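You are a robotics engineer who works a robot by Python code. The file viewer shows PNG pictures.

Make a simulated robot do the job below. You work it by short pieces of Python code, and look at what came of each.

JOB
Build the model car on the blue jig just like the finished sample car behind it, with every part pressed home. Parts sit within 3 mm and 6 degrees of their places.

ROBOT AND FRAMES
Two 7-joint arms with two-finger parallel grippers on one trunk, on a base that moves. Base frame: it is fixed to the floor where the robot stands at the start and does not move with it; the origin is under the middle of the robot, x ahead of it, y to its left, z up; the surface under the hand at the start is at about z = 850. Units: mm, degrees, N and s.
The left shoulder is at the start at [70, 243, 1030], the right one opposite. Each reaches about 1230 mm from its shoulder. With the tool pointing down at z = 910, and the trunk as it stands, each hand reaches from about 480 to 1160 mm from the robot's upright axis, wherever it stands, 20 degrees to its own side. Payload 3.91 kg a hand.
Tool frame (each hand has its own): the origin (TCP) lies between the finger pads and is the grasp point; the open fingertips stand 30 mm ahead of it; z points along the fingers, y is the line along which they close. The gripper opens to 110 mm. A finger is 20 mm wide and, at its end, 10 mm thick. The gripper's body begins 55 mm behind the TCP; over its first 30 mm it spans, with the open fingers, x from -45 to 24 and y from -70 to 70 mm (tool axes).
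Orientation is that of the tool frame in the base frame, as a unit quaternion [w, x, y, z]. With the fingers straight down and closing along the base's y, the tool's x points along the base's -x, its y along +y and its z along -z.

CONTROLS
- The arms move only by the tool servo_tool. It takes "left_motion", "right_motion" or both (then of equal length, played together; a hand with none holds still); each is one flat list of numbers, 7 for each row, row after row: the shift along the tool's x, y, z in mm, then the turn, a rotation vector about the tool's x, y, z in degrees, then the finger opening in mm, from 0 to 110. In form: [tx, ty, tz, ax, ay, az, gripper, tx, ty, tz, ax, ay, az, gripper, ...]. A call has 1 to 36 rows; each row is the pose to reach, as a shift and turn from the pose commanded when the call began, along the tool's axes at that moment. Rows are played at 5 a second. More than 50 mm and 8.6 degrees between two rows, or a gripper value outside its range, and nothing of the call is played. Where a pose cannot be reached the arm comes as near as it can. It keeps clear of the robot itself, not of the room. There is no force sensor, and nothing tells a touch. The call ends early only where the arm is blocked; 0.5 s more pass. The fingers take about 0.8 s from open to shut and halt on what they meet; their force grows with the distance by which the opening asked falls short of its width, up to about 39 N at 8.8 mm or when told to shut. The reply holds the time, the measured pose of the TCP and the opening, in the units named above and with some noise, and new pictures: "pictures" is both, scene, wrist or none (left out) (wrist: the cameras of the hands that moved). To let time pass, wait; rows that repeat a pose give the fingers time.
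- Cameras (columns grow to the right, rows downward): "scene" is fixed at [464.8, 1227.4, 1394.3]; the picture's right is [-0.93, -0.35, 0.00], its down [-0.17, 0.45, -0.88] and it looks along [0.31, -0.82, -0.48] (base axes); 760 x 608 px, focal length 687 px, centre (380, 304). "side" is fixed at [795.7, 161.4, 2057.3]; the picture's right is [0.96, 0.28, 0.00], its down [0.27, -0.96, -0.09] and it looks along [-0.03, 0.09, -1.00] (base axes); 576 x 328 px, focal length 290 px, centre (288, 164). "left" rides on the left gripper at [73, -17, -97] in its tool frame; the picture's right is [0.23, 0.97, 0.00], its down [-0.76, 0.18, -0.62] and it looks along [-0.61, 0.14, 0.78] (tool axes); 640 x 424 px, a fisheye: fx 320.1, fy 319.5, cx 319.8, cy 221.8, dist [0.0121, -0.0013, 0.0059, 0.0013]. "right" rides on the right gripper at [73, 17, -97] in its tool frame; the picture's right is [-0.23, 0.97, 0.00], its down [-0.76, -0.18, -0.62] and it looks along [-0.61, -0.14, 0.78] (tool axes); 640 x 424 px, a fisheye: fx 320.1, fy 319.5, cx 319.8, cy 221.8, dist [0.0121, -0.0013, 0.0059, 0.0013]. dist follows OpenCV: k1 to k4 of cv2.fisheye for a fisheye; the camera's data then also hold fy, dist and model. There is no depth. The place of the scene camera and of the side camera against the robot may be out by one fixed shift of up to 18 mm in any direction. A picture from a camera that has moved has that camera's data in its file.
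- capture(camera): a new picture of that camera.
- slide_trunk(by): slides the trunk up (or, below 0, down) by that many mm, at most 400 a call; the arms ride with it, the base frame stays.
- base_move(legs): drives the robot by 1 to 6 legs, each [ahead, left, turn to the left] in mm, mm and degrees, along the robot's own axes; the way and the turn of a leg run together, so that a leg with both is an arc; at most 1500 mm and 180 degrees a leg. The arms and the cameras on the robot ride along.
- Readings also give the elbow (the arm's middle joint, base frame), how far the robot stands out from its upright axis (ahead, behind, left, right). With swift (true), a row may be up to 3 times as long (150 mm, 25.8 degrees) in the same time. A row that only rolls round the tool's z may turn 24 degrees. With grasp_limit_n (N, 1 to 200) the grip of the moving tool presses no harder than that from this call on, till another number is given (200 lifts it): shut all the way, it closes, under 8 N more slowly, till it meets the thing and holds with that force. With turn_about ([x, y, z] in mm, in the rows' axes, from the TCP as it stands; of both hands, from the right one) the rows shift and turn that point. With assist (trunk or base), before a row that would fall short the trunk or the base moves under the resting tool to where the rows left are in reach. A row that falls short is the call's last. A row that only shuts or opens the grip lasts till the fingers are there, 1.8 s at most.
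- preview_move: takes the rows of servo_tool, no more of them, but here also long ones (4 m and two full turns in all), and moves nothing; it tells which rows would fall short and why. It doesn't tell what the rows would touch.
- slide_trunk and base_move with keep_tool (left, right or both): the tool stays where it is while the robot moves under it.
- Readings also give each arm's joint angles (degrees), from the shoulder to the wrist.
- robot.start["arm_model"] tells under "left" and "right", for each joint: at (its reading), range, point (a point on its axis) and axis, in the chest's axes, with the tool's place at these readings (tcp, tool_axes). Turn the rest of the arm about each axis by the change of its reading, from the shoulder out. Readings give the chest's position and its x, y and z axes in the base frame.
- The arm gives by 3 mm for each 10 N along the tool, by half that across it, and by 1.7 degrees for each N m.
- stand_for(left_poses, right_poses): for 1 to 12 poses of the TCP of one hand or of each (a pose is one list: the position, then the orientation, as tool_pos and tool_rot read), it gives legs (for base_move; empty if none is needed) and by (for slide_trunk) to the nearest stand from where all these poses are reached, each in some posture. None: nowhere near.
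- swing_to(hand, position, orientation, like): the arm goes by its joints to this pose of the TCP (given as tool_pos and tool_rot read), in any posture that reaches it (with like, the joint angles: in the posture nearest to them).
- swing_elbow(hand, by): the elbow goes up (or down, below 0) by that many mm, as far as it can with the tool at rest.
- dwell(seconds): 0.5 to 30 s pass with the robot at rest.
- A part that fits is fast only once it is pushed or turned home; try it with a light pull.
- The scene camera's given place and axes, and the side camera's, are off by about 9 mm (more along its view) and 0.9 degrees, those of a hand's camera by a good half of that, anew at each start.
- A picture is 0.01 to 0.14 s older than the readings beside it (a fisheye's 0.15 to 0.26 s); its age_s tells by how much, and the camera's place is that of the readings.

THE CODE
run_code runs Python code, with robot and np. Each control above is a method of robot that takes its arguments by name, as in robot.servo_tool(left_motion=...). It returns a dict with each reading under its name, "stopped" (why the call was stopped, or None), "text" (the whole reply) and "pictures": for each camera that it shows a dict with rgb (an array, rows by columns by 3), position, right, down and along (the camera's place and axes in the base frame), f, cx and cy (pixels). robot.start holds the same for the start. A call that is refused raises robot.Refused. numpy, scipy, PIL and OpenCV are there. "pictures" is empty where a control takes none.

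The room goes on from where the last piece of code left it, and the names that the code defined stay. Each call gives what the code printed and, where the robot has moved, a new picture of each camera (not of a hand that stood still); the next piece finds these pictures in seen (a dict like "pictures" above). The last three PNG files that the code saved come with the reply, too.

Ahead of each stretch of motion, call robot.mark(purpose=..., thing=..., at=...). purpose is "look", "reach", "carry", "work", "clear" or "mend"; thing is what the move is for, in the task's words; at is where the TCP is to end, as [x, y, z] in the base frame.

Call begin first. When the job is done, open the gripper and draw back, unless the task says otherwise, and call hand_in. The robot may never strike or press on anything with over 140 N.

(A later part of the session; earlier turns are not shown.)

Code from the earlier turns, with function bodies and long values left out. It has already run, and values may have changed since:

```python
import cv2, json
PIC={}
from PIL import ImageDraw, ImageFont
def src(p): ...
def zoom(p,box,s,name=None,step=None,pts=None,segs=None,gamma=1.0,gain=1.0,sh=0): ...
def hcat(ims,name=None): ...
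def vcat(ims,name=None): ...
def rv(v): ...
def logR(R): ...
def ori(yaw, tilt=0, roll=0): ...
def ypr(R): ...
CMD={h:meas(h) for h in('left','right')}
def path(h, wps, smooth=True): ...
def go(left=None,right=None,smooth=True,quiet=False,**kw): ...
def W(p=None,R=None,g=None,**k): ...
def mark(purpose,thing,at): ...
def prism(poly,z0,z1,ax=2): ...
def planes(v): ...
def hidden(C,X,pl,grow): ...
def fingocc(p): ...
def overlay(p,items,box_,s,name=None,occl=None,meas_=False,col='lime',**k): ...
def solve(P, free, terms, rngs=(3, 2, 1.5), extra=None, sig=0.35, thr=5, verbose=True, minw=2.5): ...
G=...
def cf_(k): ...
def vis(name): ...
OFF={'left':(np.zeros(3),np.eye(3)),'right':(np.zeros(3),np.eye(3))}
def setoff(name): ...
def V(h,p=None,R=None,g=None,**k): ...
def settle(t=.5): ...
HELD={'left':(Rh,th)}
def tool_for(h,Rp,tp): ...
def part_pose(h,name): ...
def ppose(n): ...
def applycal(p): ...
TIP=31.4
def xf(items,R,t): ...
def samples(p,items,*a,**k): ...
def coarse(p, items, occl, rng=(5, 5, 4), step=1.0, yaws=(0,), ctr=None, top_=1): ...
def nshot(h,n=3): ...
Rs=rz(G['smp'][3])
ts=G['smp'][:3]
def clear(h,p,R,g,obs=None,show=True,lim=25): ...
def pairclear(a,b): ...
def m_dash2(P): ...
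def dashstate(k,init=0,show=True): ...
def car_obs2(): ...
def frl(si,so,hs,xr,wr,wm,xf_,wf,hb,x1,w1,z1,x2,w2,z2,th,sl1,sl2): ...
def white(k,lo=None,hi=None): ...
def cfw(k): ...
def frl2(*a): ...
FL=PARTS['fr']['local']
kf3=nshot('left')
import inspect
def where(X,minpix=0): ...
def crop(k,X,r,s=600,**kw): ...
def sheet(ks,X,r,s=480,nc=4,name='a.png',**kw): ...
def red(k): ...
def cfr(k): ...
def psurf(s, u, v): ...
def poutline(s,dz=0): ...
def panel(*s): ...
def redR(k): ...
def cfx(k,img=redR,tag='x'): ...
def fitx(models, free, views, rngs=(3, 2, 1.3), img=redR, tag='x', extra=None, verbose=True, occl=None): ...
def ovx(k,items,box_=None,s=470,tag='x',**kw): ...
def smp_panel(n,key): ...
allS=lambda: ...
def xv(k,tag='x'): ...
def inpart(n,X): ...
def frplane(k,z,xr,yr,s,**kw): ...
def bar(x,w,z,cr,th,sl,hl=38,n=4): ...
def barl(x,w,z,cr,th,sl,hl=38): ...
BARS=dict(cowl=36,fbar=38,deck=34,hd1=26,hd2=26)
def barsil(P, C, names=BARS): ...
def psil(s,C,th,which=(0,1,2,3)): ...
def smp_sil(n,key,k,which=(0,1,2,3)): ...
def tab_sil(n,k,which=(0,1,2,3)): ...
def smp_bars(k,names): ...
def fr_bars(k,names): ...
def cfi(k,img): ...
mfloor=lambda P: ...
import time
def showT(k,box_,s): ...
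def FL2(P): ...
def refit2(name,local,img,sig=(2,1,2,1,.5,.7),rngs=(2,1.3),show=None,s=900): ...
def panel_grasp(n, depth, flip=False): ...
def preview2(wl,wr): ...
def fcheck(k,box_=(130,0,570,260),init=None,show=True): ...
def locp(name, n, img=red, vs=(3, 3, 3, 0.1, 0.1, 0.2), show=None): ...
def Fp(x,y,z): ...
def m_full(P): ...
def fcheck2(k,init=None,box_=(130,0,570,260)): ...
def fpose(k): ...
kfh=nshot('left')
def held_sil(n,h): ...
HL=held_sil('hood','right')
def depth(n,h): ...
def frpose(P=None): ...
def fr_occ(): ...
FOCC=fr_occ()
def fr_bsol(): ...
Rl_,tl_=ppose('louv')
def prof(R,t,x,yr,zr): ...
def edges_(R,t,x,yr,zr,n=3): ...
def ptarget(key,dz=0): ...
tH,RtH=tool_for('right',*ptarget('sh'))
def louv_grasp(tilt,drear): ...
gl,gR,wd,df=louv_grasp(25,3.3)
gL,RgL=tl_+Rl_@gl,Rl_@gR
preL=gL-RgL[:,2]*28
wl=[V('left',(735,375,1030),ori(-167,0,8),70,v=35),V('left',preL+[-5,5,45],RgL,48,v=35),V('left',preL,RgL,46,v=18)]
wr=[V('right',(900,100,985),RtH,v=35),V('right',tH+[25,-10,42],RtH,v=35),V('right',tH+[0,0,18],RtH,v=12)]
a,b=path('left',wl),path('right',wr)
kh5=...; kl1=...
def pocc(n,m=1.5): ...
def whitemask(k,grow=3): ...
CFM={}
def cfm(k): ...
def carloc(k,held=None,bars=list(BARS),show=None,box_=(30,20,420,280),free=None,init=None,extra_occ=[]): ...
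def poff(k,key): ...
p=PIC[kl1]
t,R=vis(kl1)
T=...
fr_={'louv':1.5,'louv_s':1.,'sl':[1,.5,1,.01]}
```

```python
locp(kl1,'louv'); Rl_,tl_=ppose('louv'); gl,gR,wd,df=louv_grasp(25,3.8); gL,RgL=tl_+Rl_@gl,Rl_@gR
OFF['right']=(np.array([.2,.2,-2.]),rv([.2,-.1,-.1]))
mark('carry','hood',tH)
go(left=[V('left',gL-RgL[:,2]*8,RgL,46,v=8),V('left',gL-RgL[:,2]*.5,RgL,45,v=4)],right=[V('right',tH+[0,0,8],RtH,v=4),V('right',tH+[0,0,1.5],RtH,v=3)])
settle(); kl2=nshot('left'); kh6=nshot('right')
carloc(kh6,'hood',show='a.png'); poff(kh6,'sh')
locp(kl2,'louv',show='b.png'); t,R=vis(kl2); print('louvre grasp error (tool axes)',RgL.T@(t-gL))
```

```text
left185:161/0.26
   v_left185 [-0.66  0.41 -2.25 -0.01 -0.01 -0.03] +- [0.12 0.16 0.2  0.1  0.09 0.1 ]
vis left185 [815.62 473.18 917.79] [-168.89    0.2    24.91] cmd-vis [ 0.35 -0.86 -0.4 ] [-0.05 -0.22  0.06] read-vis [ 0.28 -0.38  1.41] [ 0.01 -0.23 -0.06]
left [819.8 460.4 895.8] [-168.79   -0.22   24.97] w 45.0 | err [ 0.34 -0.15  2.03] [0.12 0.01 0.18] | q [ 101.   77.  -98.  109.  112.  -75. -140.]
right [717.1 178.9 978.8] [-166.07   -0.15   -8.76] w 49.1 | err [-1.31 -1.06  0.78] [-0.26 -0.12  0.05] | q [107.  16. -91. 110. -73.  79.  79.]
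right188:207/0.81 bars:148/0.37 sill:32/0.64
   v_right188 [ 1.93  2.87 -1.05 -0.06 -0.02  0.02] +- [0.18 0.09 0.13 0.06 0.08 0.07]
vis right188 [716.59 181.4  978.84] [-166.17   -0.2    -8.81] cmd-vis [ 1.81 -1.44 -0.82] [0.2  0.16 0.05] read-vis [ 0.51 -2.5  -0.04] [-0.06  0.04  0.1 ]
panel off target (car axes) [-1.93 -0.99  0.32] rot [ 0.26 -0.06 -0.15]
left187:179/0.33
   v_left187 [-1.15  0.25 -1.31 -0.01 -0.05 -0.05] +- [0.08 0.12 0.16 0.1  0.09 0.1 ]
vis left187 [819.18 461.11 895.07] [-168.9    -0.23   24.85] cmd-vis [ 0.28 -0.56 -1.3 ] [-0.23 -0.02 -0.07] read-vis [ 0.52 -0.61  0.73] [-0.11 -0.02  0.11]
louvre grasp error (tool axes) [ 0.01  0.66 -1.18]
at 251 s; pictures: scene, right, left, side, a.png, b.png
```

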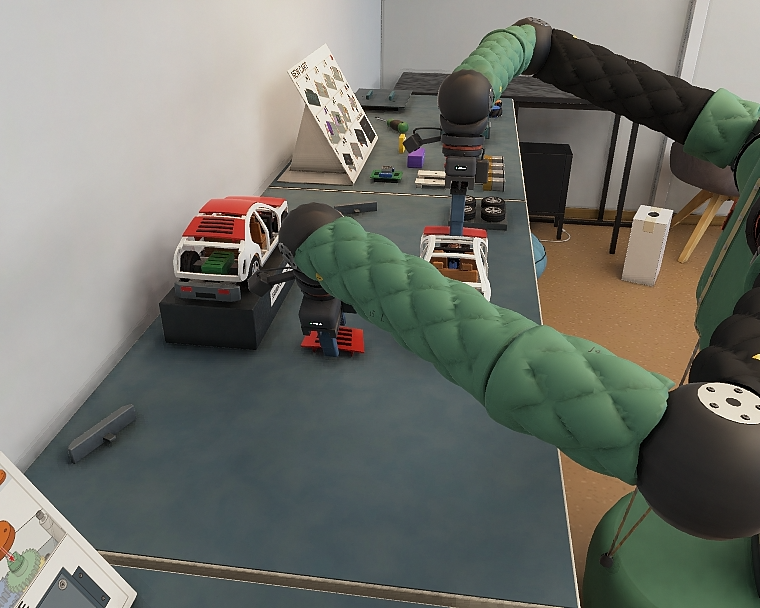

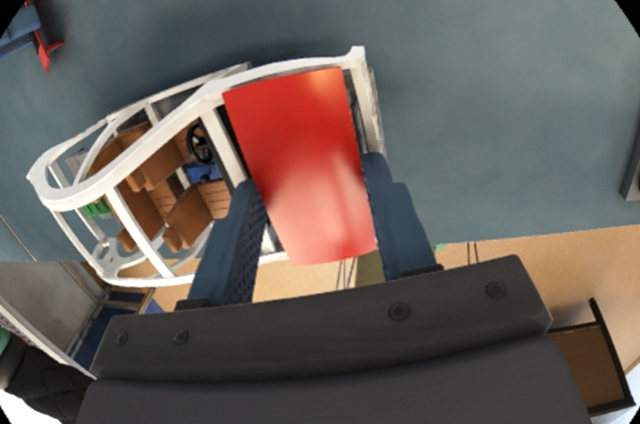

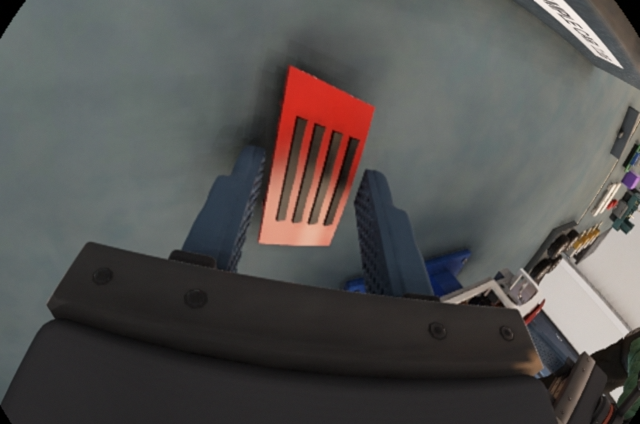

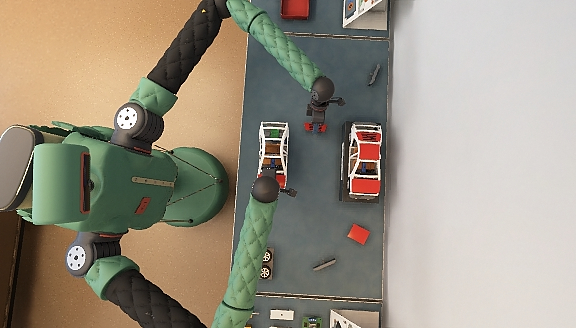

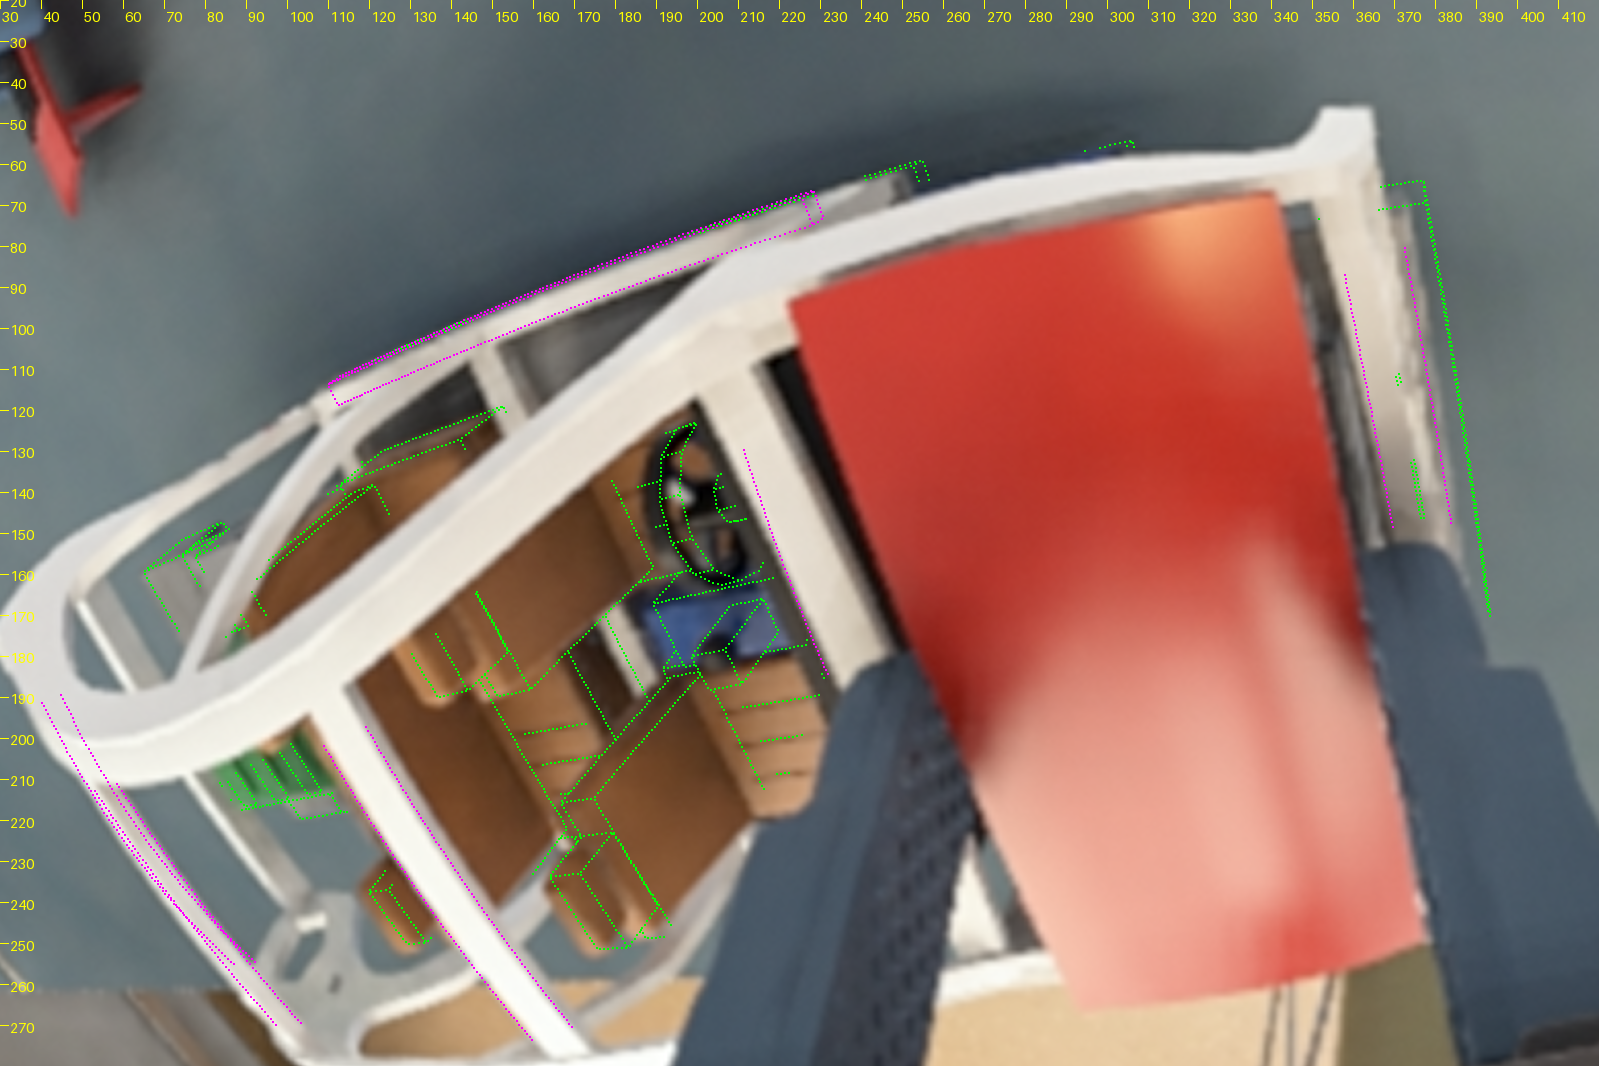

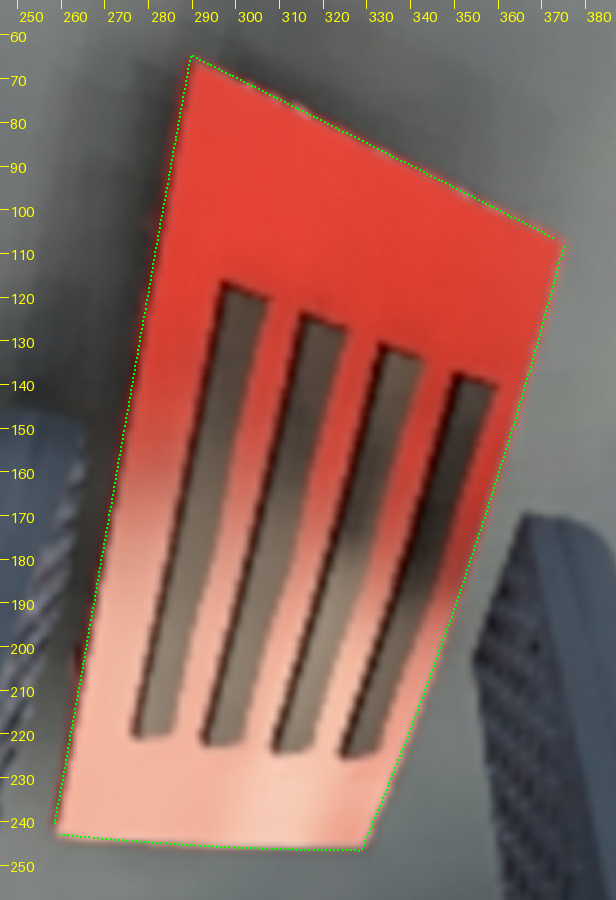

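```python
def readinit(k,d=(-.5,-.3,-.3)):
    p=PIC[k]; G['v_'+k]=np.zeros(6); applycal(p); t,R=vis(k); return np.r_[p['tp']-np.array(d)-t,0,0,.15]
for k in(kh5,kh6):
    print(readinit(k)); carloc(k,'hood',show='a.png',init=readinit(k),bars=['cowl','fbar','hd2']); poff(k,'sh')
```

```text
[ 3.02  1.22 -0.13  0.    0.    0.15]
right186:314/0.52 bars:28/0.72 sill:41/0.55
   v_right186 [ 3.43  0.54 -0.98  0.1   0.01  0.19] +- [0.19 0.11 0.22 0.06 0.09 0.06]
vis right186 [719.31 179.01 995.55] [-165.98    0.26   -8.82] cmd-vis [-0.3   1.75 -0.93] [ 0.1  -0.18 -0.05] read-vis [-0.91  0.39  0.55] [ 0.   -0.06 -0.07]
panel off target (car axes) [ 1.04  0.76 17.02] rot [-0.2  -0.05  0.05]
[ 2.94  0.68 -0.79  0.    0.    0.15]
right188:287/0.63 bars:24/0.74 sill:35/0.48
   v_right188 [ 2.94  0.2  -1.39  0.06 -0.01  0.13] +- [0.19 0.1  0.21 0.07 0.08 0.07]
vis right188 [717.6  178.72 978.5 ] [-166.06   -0.22   -8.93] cmd-vis [ 0.81  1.24 -0.48] [ 0.08  0.16 -0.06] read-vis [-0.5   0.18  0.3 ] [-0.18  0.03 -0.01]
panel off target (car axes) [ 0.82 -0.65 -0.01] rot [ 0.28  0.06 -0.04]
at 251 s; pictures: a.png
```

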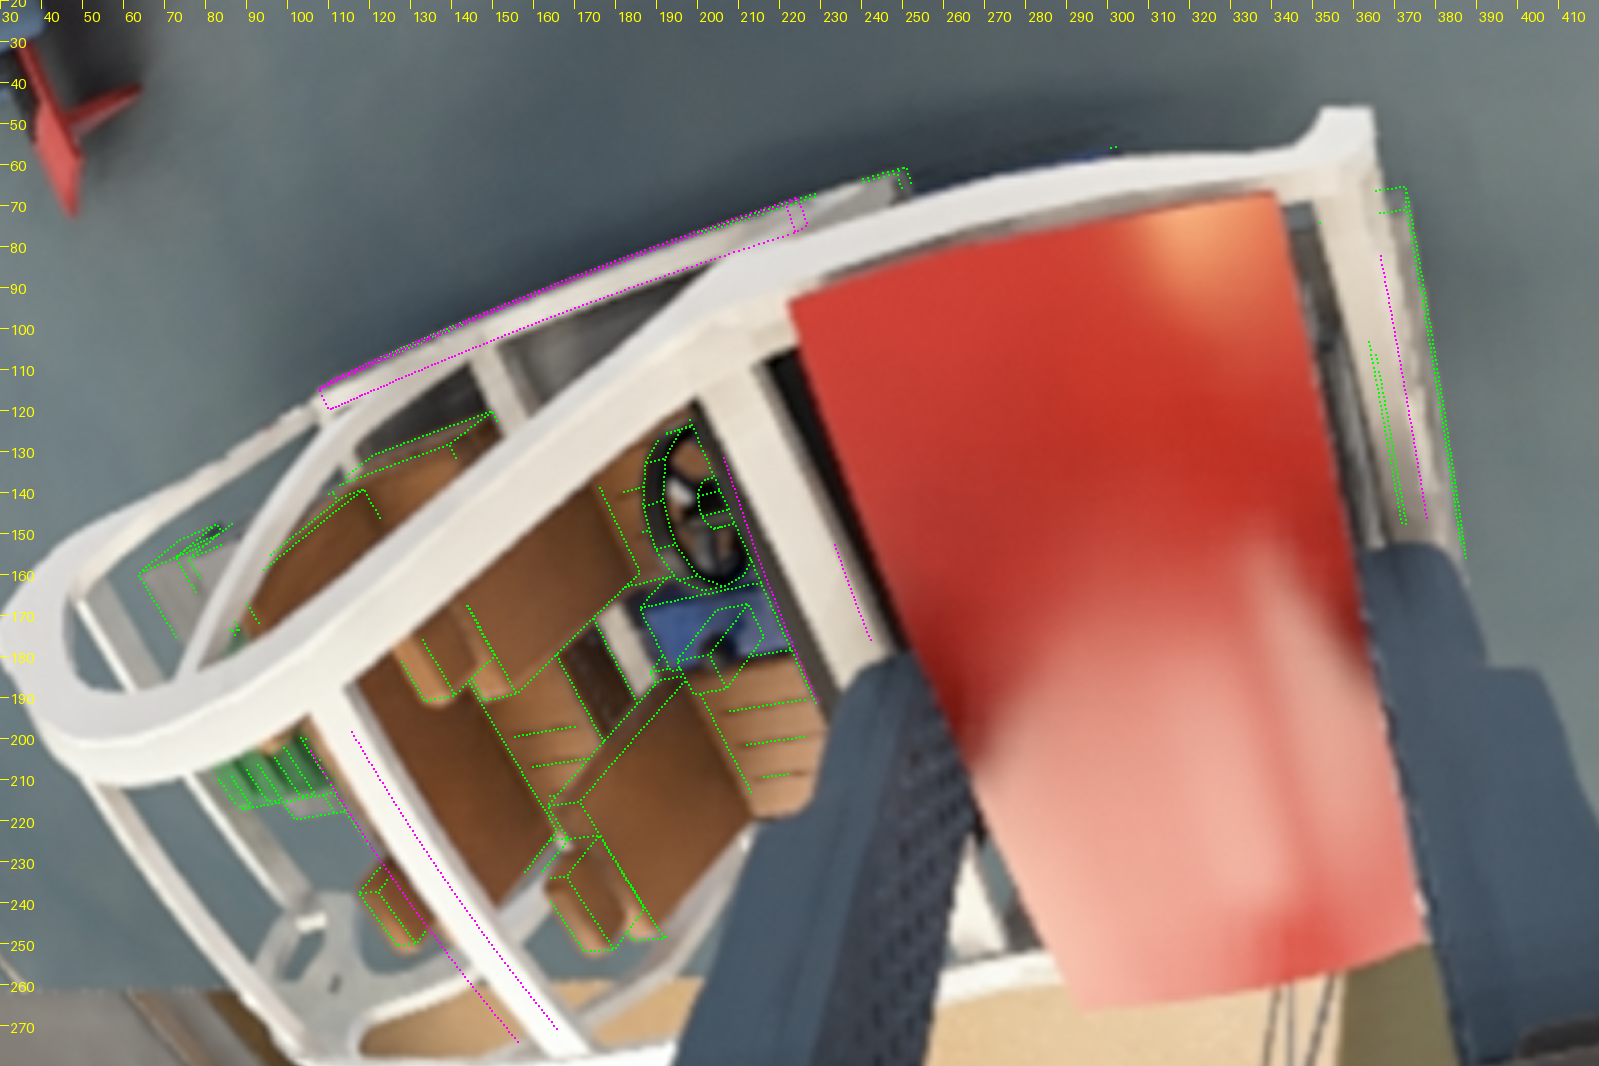

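```python
def barl(x,w,z,cr,th,sl,bw,hl=38):
    y=np.linspace(-hl,hl,7); zz=z-cr*(y/44)**2; xx=x-bw*(y/44)**2
    return [('L',np.c_[xx+g*w,y,zz+g*sl*w-d]) for g,d in((-1,0),(1,0),(-1,th),(1,th))]
G['cowl']=np.array([56.2,3.45,48.2,1.7,4,-.2,2.3]); G['fbar']=np.array([121.5,3.1,37.1,1.25,5.2,-.3,0]); G['deck']=np.array([-112.8,3.9,54.2,1.6,3.3,.37,-2.2])
G['hd1']=np.array([-64.4,3.6,76.2,1.3,2.8,.34,0]); G['hd2']=np.array([1.5,3.1,78,1.5,2.5,-.1,0])
G['frc']=np.array([-.4,.4,1.2,0,0,.1])
def car_bars(k,names):
    R,t=frpose(); C=(PIC[k]['position']-t)@R
    return lambda P:xf(barsil(P,C,names),*frpose(P))
def smp_bars(k,names):
    C=(PIC[k]['position']-ts)@Rs
    return lambda P:xf(barsil(P,C,names),Rs,ts+np.array([0,0,P['frc'][2]]))
def cfim(k):
    c=cfi(k,None); m=whitemask(k); return lambda P:dict(c(P),imask=m)
T=[]
for k,pl,bs in [('leftA',[('hood','sh',(1,2,3)),('roof','sr',(0,1,2,3)),('louv','sl',(0,3))],['cowl','hd2']),('leftB',[('hood','sh',(0,1,2,3)),('roof','sr',(0,2,3))],['cowl','hd2','fbar'])]:
    T+=[(k+':'+n,cfi(k,red),smp_sil(n,key,k,w),True) for n,key,w in pl]+[(k+':bars',cfi(k,white),smp_bars(k,bs),True)]
for k in(kf3,'left156'): T+=[(k+':bars',cfi(k,white),fr_bars(k,list(BARS)),True),(k+':floor',cfi(k,white),mfloor,True)]
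mfull0=m_full(G); mf0=lambda P:mfull0
for k,bs in((kfh,list(BARS)),(kh6,['cowl','fbar','hd2','hd1']),(kh5,['fbar','hd2'])):
    oc=fingocc(PIC[k])+(xf(pocc('hood',.5),*part_pose('right',k)) if k!=kfh else []); G['x_'+k]=np.zeros(3)
    T+=[(k+':bars',cfi(k,white),car_bars(k,bs),oc),(k+':floor',cfim(k),mf0,oc)]
G['x_scene12']=np.zeros(3)
T+=[('scene12:bars',cfi('scene12',white),car_bars('scene12',['deck','hd1']),True),('scene12:floor',cfim('scene12'),mf0,True),('scene12:s',cfi('scene12',white),smp_bars('scene12',['deck']),True),('scene12:l',cfi('scene12',red),smp_sil('louv','sl','scene12'),True),('scene12:r',cfi('scene12',red),smp_sil('roof','sr','scene12',(1,2)),True)]
fr_={'sh':[2,1,2,.01],'sr':[2,1,2,.01],'sl':[2,1,2,.01],'frc':[.5,.5,1,.05,.05,.1]}
for n in BARS: fr_[n]=[2,.7,2,.5,.7,.05,1]
for k,s in {'leftA':.7,'leftB':.7,'scene12':2,'left156':.7,kf3:3,kfh:1,kh5:1,kh6:1}.items(): fr_['x_'+k]=(s,0)
t0=time.time(); solve(G,fr_,T,(3,2,1.3)); print(time.time()-t0)
vcat([showT(kh6,(30,20,420,280),1200),showT('leftB',(220,0,600,280),1200)],'a.png')
```

```text
leftA:hood:97/0.33 leftA:roof:138/0.20 leftA:louv:50/0.74 leftA:bars:100/0.39 leftB:hood:150/0.21 leftB:roof:81/0.24 leftB:bars:203/0.23 left167:bars:318/0.16 left167:floor:342/0.26 left156:bars:257/0.27 left156:floor:260/0.16 left183:bars:314/0.24 left183:floor:684/0.62 right188:bars:160/0.22 right188:floor:346/0.80 right186:bars:79/0.37 right186:floor:371/0.70 scene12:bars:59/0.67 scene12:floor:203/0.51 scene12:s:29/1.02 scene12:l:56/0.20 scene12:r:24/0.51
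   sh [92.42  0.09 37.89  0.  ] +- [0.1  0.34 0.17 0.01]
   sr [-31.63   0.4   74.2    0.  ] +- [0.12 0.33 0.17 0.01]
   sl [-86.77   0.56  52.03   0.  ] +- [0.24 0.4  0.19 0.01]
   frc [-0.49  0.43  2.72 -0.01  0.01  0.13] +- [0.07 0.43 0.18 0.05 0.04 0.07]
   cowl [56.48  3.14 47.53  1.42  4.17  0.01  2.51] +- [0.09 0.1  0.26 0.26 0.43 0.02 0.14]
   fbar [122.42   3.05  36.36   1.08   5.43  -0.28   0.23] +- [0.13 0.05 0.25 0.32 0.31 0.05 0.24]
   deck [-112.57    4.19   54.1     1.62    1.95    0.28   -1.98] +- [0.12 0.14 0.34 0.44 0.46 0.03 0.26]
   hd1 [-64.58   3.56  76.8    1.52   3.51   0.26   0.06] +- [0.07 0.04 0.26 0.43 0.27 0.03 0.32]
   hd2 [ 2.18  3.07 77.44  1.83  3.33 -0.05  0.11] +- [0.07 0.06 0.23 0.34 0.26 0.03 0.28]
   x_leftA [-0.41 -0.49  0.38] +- [0.34 0.11 0.16]
   x_leftB [ 0.06  0.56 -0.7 ] +- [0.32 0.13 0.18]
   x_scene12 [ 0.24 -0.59 -0.59] +- [0.32 0.86 0.48]
   x_left156 [-0.04  0.1   0.15] +- [0.04 0.08 0.14]
   x_left167 [-1.26 -1.   -0.06] +- [0.04 0.06 0.12]
   x_left183 [ 0.12 -0.05  0.12] +- [0.06 0.04 0.12]
   x_right186 [ 0.3  -0.57  0.47] +- [0.12 0.12 0.16]
   x_right188 [ 0.36 -0.49  0.58] +- [0.12 0.13 0.15]
52.013248920440674
at 251 s; pictures: a.png
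```

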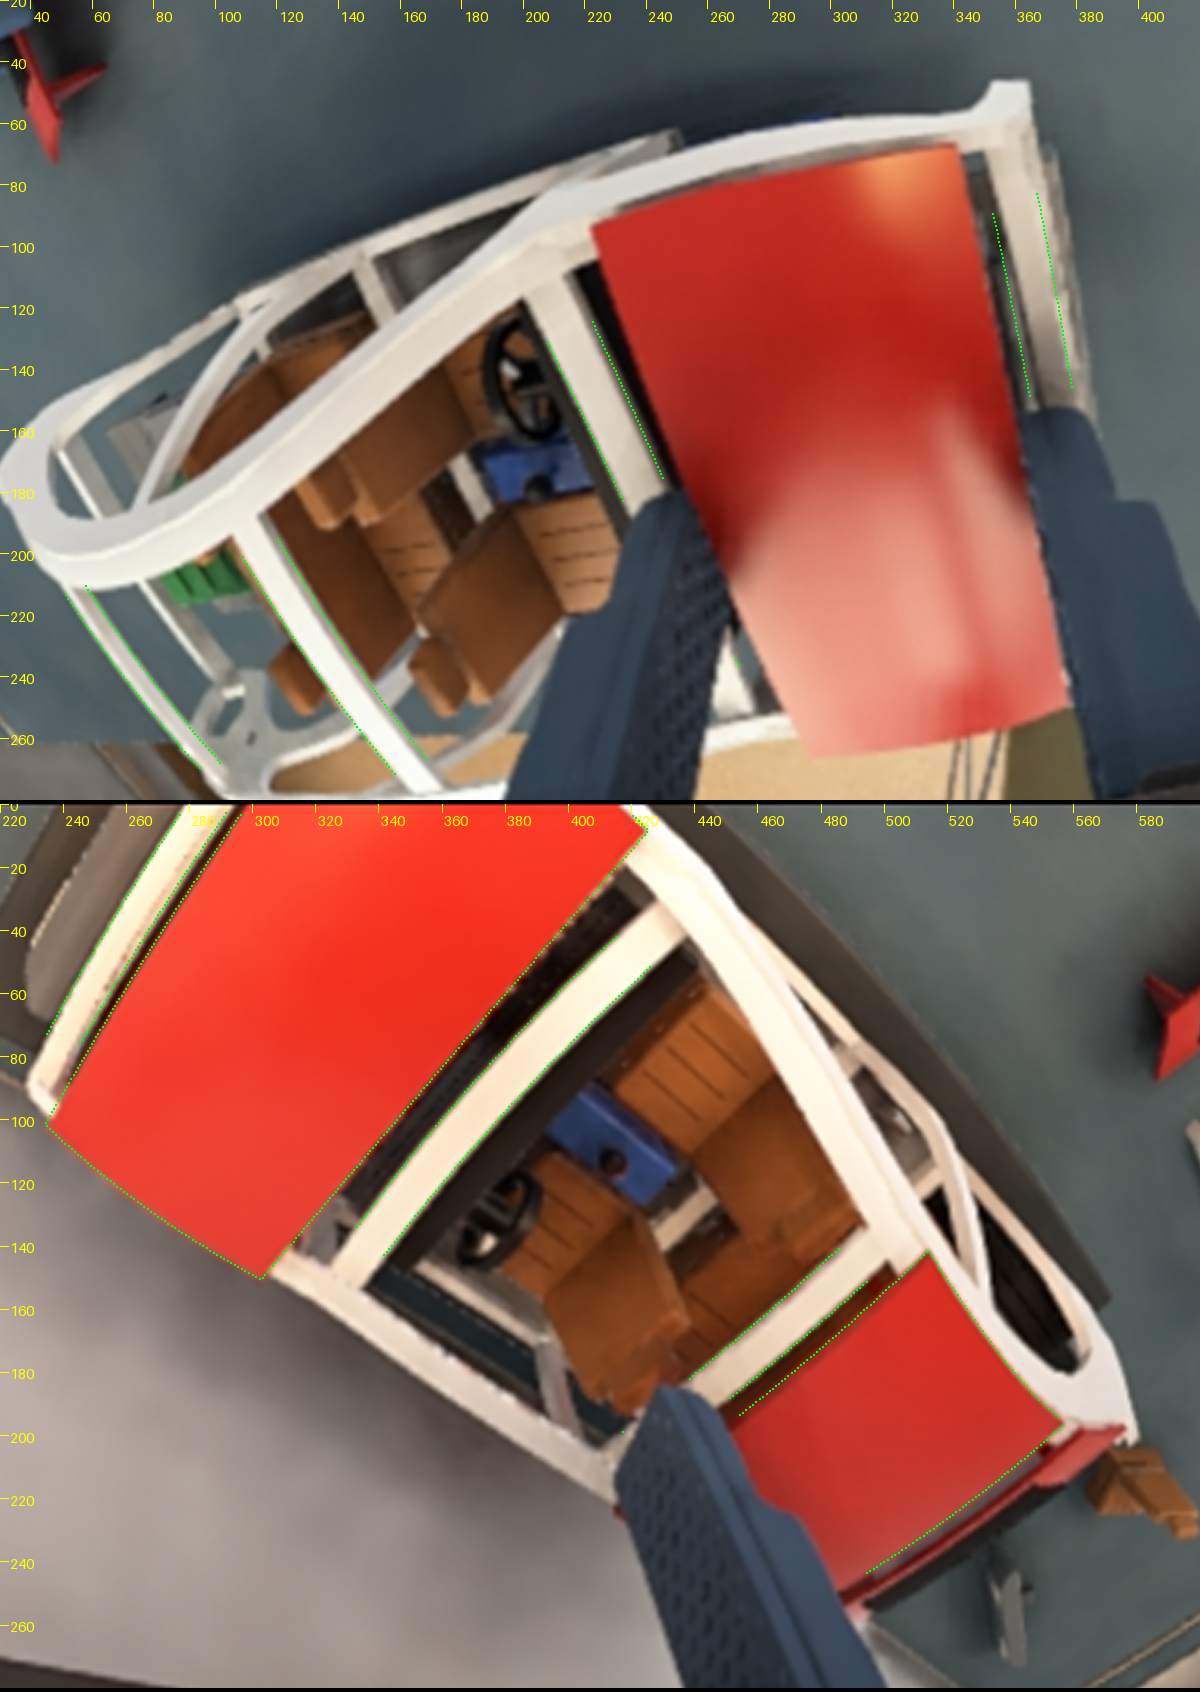

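```python
def ptarget(key,dz=0):
    R,t=frpose(); return R,t+R@np.array([G[key][0],0,G[key][2]-G['frc'][2]+dz])
G['v_'+kh6][:3]+=G['x_'+kh6]; G['x_'+kh6]=np.zeros(3); applycal(PIC[kh6]); setoff(kh6); poff(kh6,'sh')
tH,RtH=tool_for('right',*ptarget('sh'))
OFF['right']=(np.array([.4,1.4,-1.4]),OFF['right'][1])
mark('work','hood',tH)
go(left=[V('left',gL,RgL,43,n=2)],right=[V('right',tH,RtH,v=2),V('right',tH-[0,0,6],RtH,v=2.5)],grasp_limit_n=30)
mark('reach','louvre',gL)
go(left=[V('left',gL,RgL,0,n=1),V('left',gL,RgL,0,n=3)],smooth=False,grasp_limit_n=25)
settle(); kl3=nshot('left'); kh7=nshot('right')
H0=HELD['right']; refit2(kh7,HL,red,sig=(1,1,2,1,1,.5)); print(depth('hood','right'))
carloc(kh7,'hood',show='a.png',init=readinit(kh7)); poff(kh7,'sh')
zoom(PIC[kl3],(200,40,440,280),4,'b.png')
```

```text
vis right188 [717.96 178.23 979.08] [-166.06   -0.22   -8.93] cmd-vis [ 0.45  1.73 -1.06] [ 0.08  0.16 -0.06] read-vis [-0.86  0.67 -0.28] [-0.18  0.03 -0.01]
panel off target (car axes) [ 0.32 -0.24  2.46] rot [0.29 0.05 0.03]
left [818.7 460.2 895.7] [-169.31    0.02   25.06] w 42.9 | err [-0.73 -0.45  3.27] [ 0.17  0.04 -0.21] | q [ 101.   77.  -98.  108.  112.  -75. -140.]
right [716.9 177.8 975.7] [-166.06   -0.02   -8.66] w 48.5 | err [-1.8  -2.28  6.47] [-0.27 -0.29  0.09] | q [106.  16. -92. 109. -73.  79.  79.]
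left [819.  460.4 895.9] [-169.06   -0.04   25.06] w 37.4 | err [-0.43 -0.25  3.47] [ 0.18 -0.02  0.04] | q [ 101.   77.  -97.  108.  112.  -75. -140.]
right190:165/0.23
   h [ 0.07 -0.01 -0.08 -0.53  0.53  0.01] +- [0.1  0.09 0.19 0.41 0.15 0.09]
held [ 0.52  1.13 38.7 ]
[array([  0.39, -25.68,  27.32]), array([ 0.4 , 23.95, 26.05])]
right190:288/0.65 bars:169/0.41 sill:39/0.56
   v_right190 [ 3.84 -0.36  0.56 -0.14 -0.16  0.09] +- [0.19 0.09 0.15 0.05 0.08 0.07]
vis right190 [718.34 178.67 976.57] [-165.95   -0.06   -8.51] cmd-vis [ 0.35  1.41 -7.34] [ 0.4   0.37 -0.2 ] read-vis [-1.44 -0.77 -0.87] [ 0.14  0.08 -0.11]
panel off target (car axes) [ 0.26  0.19 -0.01] rot [ 0.65 -0.9   0.05]
at 254 s; pictures: scene, right, left, side, a.png, b.png
```

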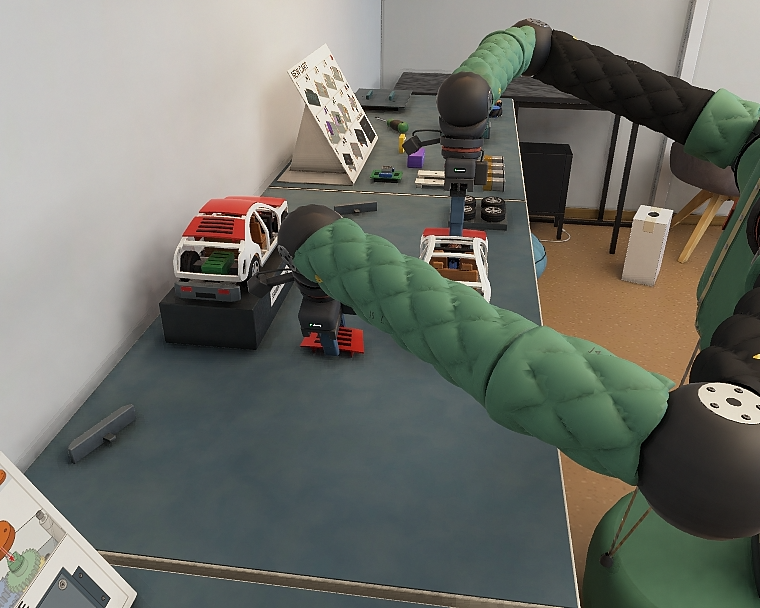

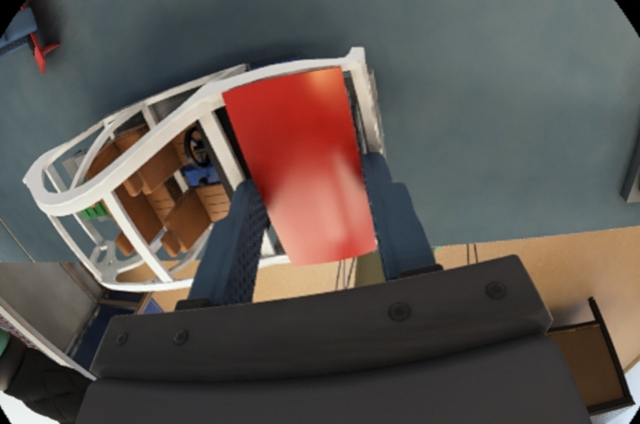

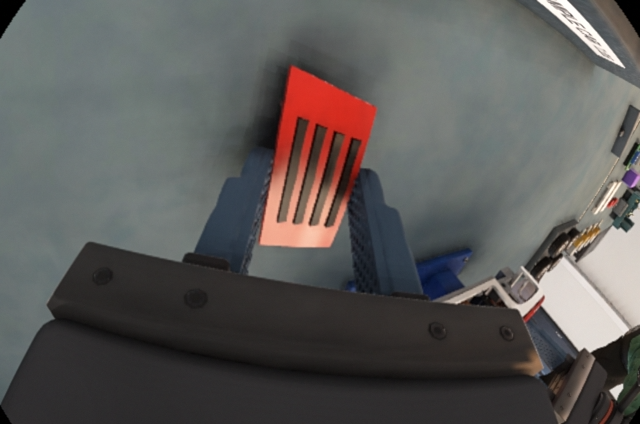

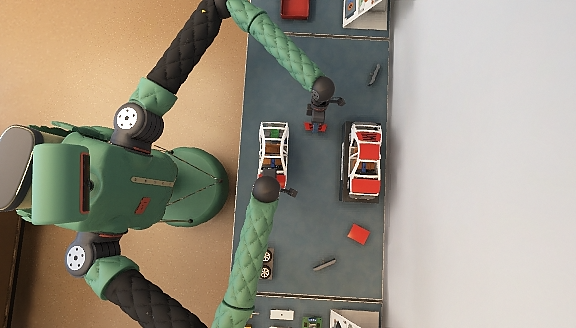

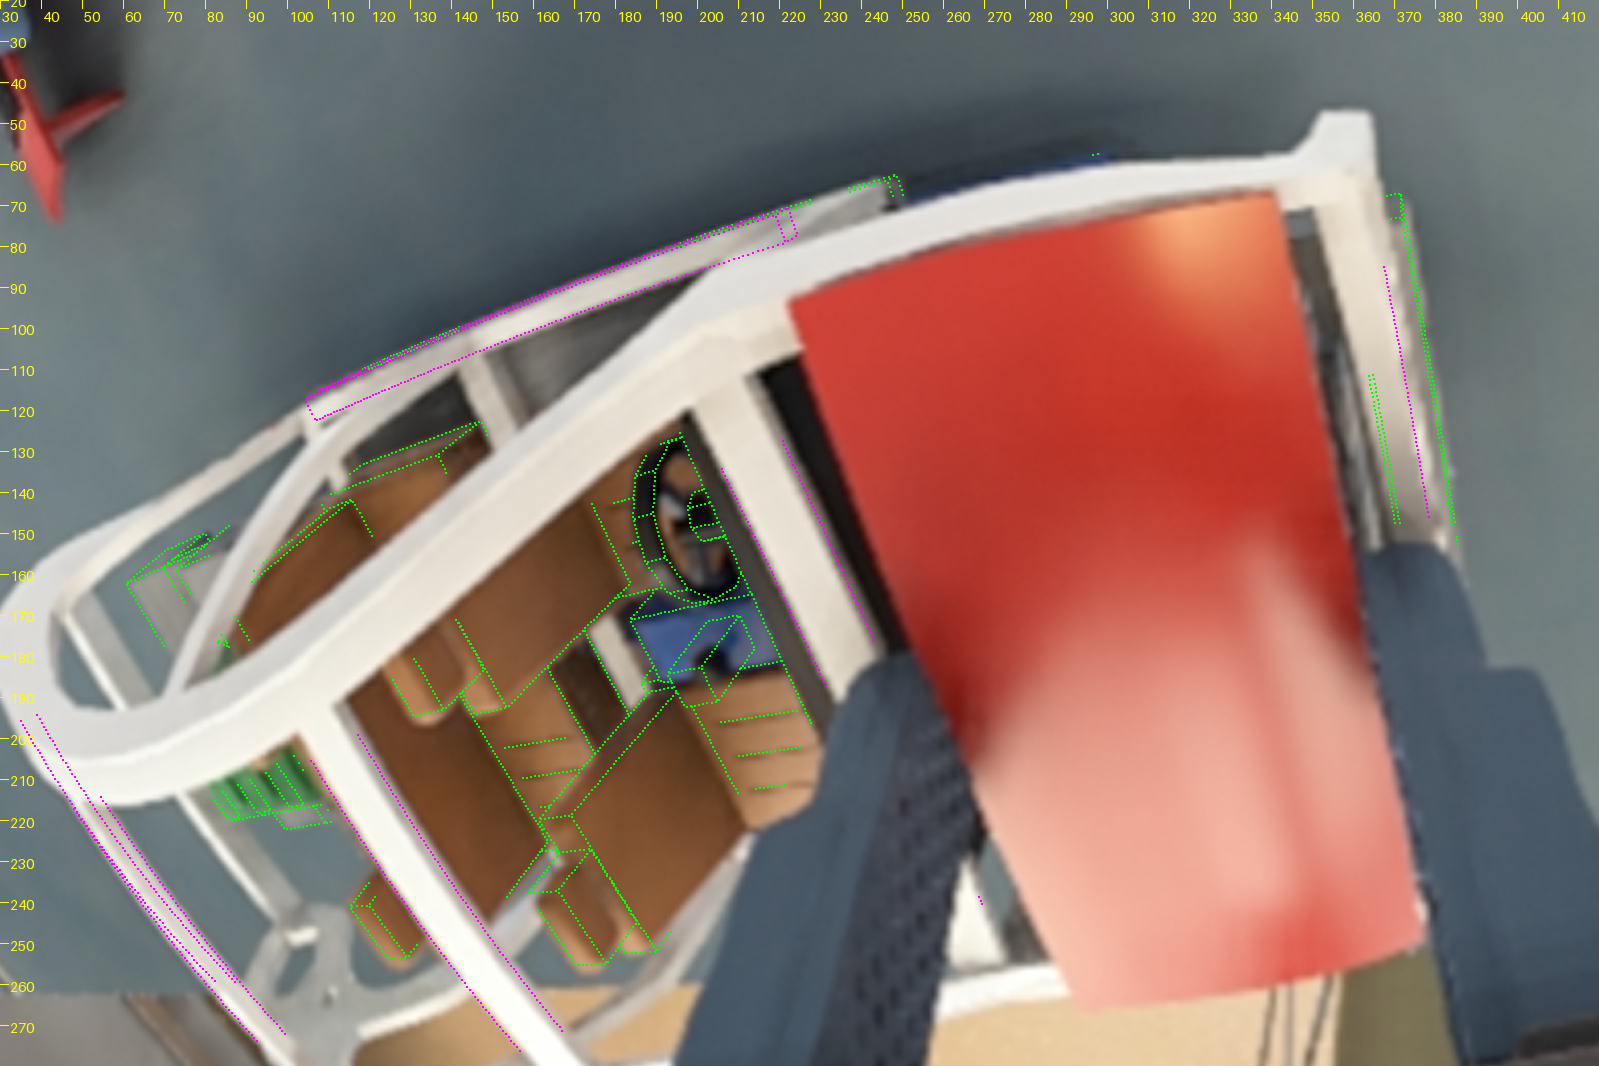

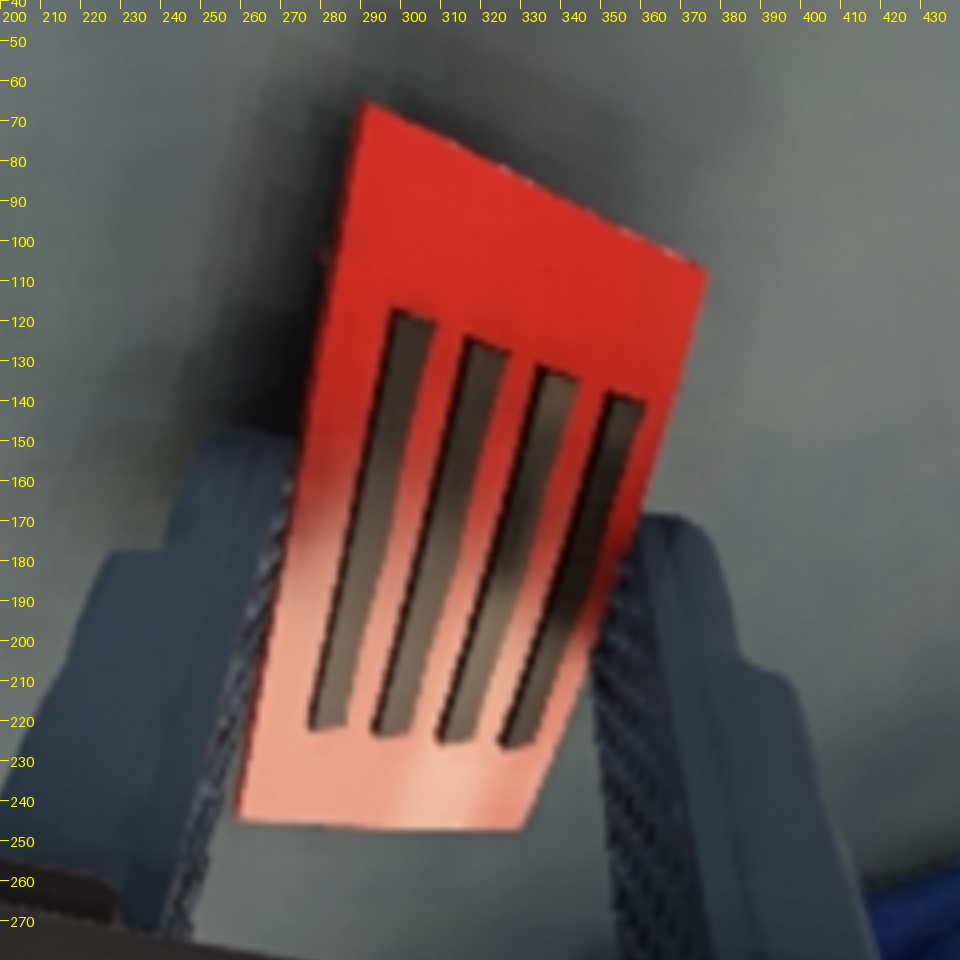

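```python
mark('work','hood',tH+[0,0,2])
OFF['right']=(np.array([.4,1.4,-1.5]),rv([.2,.2,-.1]))
pl,Rl=CMD['left']
go(left=[W(pl+[0,0,25],Rl,v=9)],right=[V('right',tH+[0,0,2.5],RtH,v=3)])
settle(); kl4=nshot('left'); kh8=nshot('right')
refit2(kh8,HL,red,sig=(1,1,2,1,1,.5)); carloc(kh8,'hood',init=readinit(kh8)); poff(kh8,'sh')
Rl_,tl_=ppose('louv'); HELD['left']=(RgL.T@Rl_,RgL.T@(tl_-gL)); LL=held_sil('louv','left')
refit2(kl3,LL,red,sig=(2,2,2,2,2,1),rngs=(3,2,1.3)); print(depth('louv','left'))
refit2(kl4,LL,red,sig=(2,2,2,2,2,1),rngs=(3,2,1.3),show=(200,40,440,280)); print(depth('louv','left'))
```

```text
left [819.1 461.5 920.7] [-169.17   -0.06   25.06] w 37.4 | err [-0.33  0.85  3.27] [ 0.18 -0.05 -0.07] | q [ 102.   77.  -96.  108.  113.  -78. -139.]
right [717.4 179.2 979.3] [-165.92    0.17   -8.92] w 48.5 | err [-1.3  -0.88  1.67] [-0.18 -0.09  0.27] | q [107.  16. -91. 109. -72.  79.  79.]
right192:165/0.23
   h [ 0.01  0.02 -0.04 -0.13  0.01 -0.01] +- [0.09 0.08 0.19 0.39 0.15 0.09]
held [ 0.53  1.15 38.66]
right192:187/0.67 bars:83/0.37 sill:41/0.89
   v_right192 [ 3.78  0.79 -0.87  0.   -0.05  0.23] +- [0.18 0.09 0.22 0.07 0.09 0.07]
vis right192 [718.69 179.38 979.46] [-165.86    0.19   -8.97] cmd-vis [ 0.    0.7  -1.83] [ 0.14  0.06 -0.33] read-vis [-1.29 -0.28 -0.16] [-0.04 -0.03 -0.06]
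panel off target (car axes) [-0.62  0.53  2.95] rot [ 0.41 -0.57  0.15]
left189:126/0.17
   h [ 0.12 -0.25 -0.23  1.1  -0.38 -0.07] +- [0.14 0.18 0.26 0.63 0.21 0.11]
held [ 0.12 -8.62 44.79]
[array([  0.22, -18.04,  27.19]), array([ 0.28, 18.96, 25.34])]
left191:126/0.18
   h [ 0.18 -0.05 -0.35 -0.12  0.24 -0.11] +- [0.14 0.18 0.25 0.61 0.21 0.11]
held [ 0.3  -8.66 44.44]
[array([  0.31, -18.13,  26.87]), array([ 0.44, 18.87, 24.93])]
at 256 s; pictures: scene, right, left, side, a.png
```

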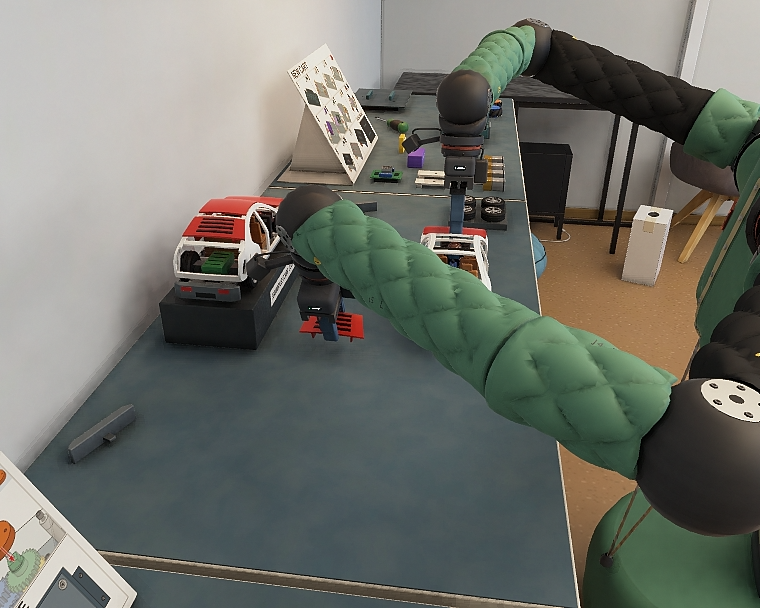

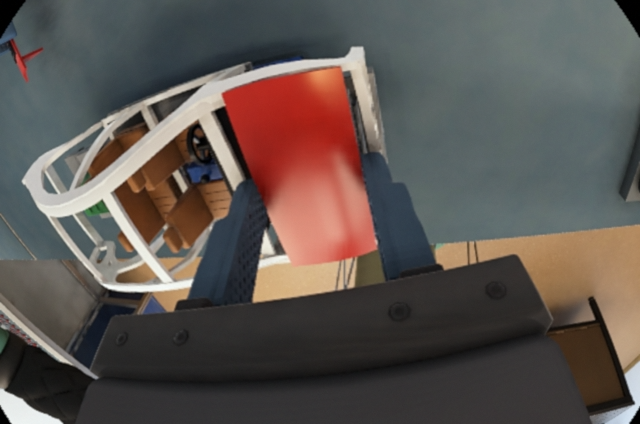

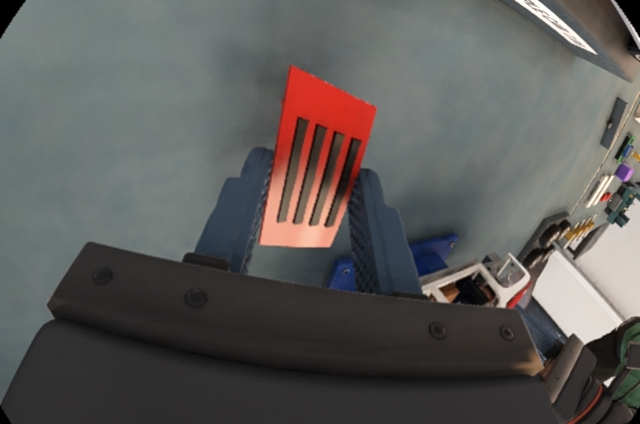

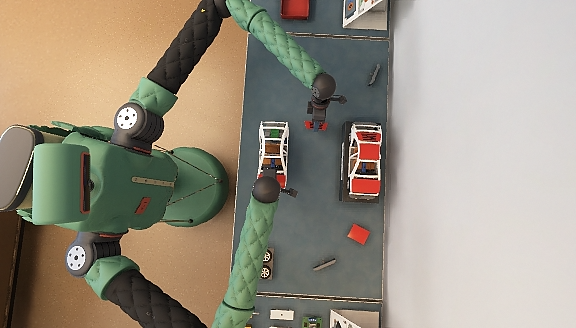

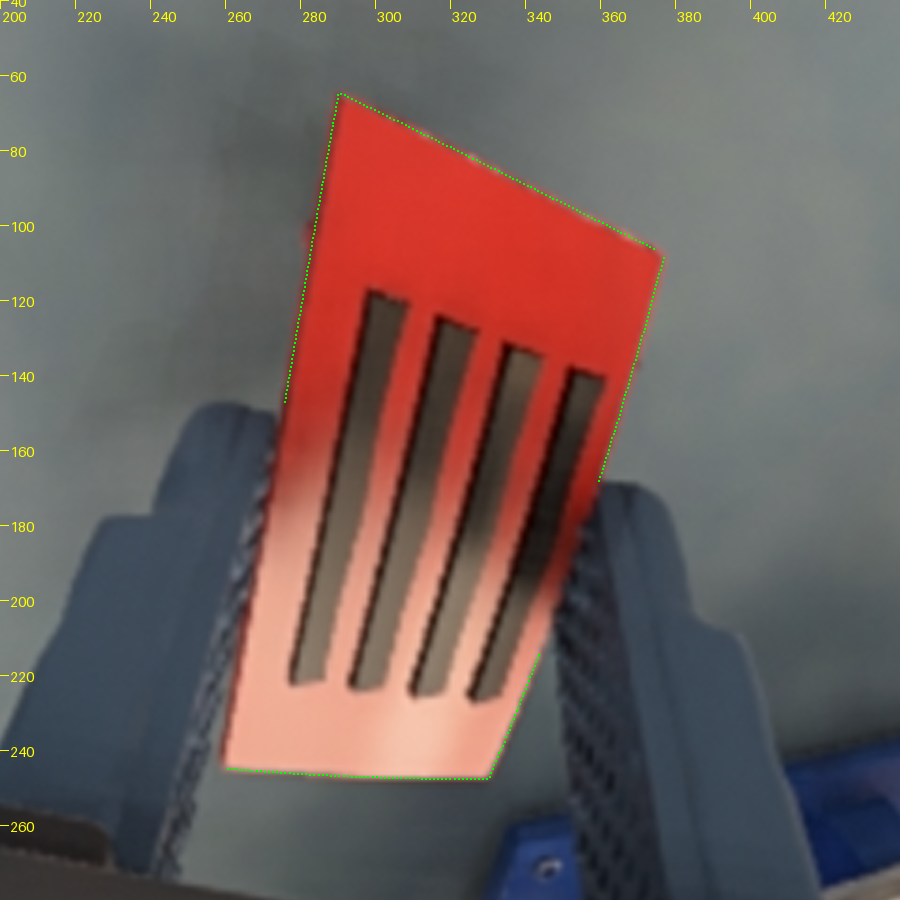

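```python
OFF['right']=(np.array([.2,1.,-1.6]),rv([.2,.1,-.2]))
mark('work','hood',tH)
go(right=[V('right',tH-[0,0,.7],RtH,v=2),V('right',tH-[0,0,.7],RtH,n=1)],quiet=True)
go(right=[V('right',tH,RtH,55,n=1),V('right',tH,RtH,55,n=2)],smooth=False,quiet=True)
R,t=ptarget('sh'); topH=t+R@psurf(G['hood_s'],0,0); pH=topH-RtH[:,2]*TIP; print(pH,tH)
go(right=[V('right',pH-RtH[:,2]*7,RtH,55,v=7)])
settle(); kh9=nshot('right')
def placedfit(k,n,key,show='a.png',box_=(30,20,420,280),bars=list(BARS),init=None,which=(0,1,2,3),others=[]):
    R,t=ptarget(key); carloc(k,None,bars=bars,init=readinit(k) if init is None else init,extra_occ=xf(pocc(n,.5),R,t)+sum([xf(pocc(a,.5),*ptarget(b)) for a,b in others],[]))
    p=PIC[k]; C=(p['position']-t)@R; G['pf']=np.zeros(6)
    m=lambda P:xf(psil(P[n+'_s'],C,P['pth'][0],which),R@rv(P['pf'][3:]),t+R@P['pf'][:3])
    q=dict(p,rgbf=red(k)); solve(G,{'pf':((2,2,2,.5,.7,1),0)},[(k,lambda P:q,m,True)],(4,2.5,1.3))
    if show: overlay(p,m(G),box_,1400,show,gamma=.9)
placedfit(kh9,'hood','sh')
```

```text
[718.72 178.8  982.95] [718.3  178.68 976.63]
right [717.8 178.1 989.7] [-166.05    0.18   -8.92] w 54.6 | err [-1.39 -0.65  1.44] [-0.19  0.02  0.25] | q [107.  16. -90. 109. -72.  80.  79.]
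right193:295/0.62 bars:184/0.69 sill:38/0.57
   v_right193 [ 3.87  2.37 -1.88  0.17  0.05  0.15] +- [0.18 0.08 0.14 0.05 0.08 0.07]
vis right193 [718.63 178.42 987.73] [-166.02    0.11   -9.09] cmd-vis [0.55 0.33 0.53] [ 0.01  0.   -0.27] read-vis [-1.13 -0.82  2.07] [-0.18  0.02 -0.03]
right193:203/0.21
   pf [-1.32 -0.43 -0.96  0.32 -0.62  0.07] +- [0.1  0.1  0.18 0.17 0.38 0.08]
at 260 s; pictures: scene, right, side, a.png
```

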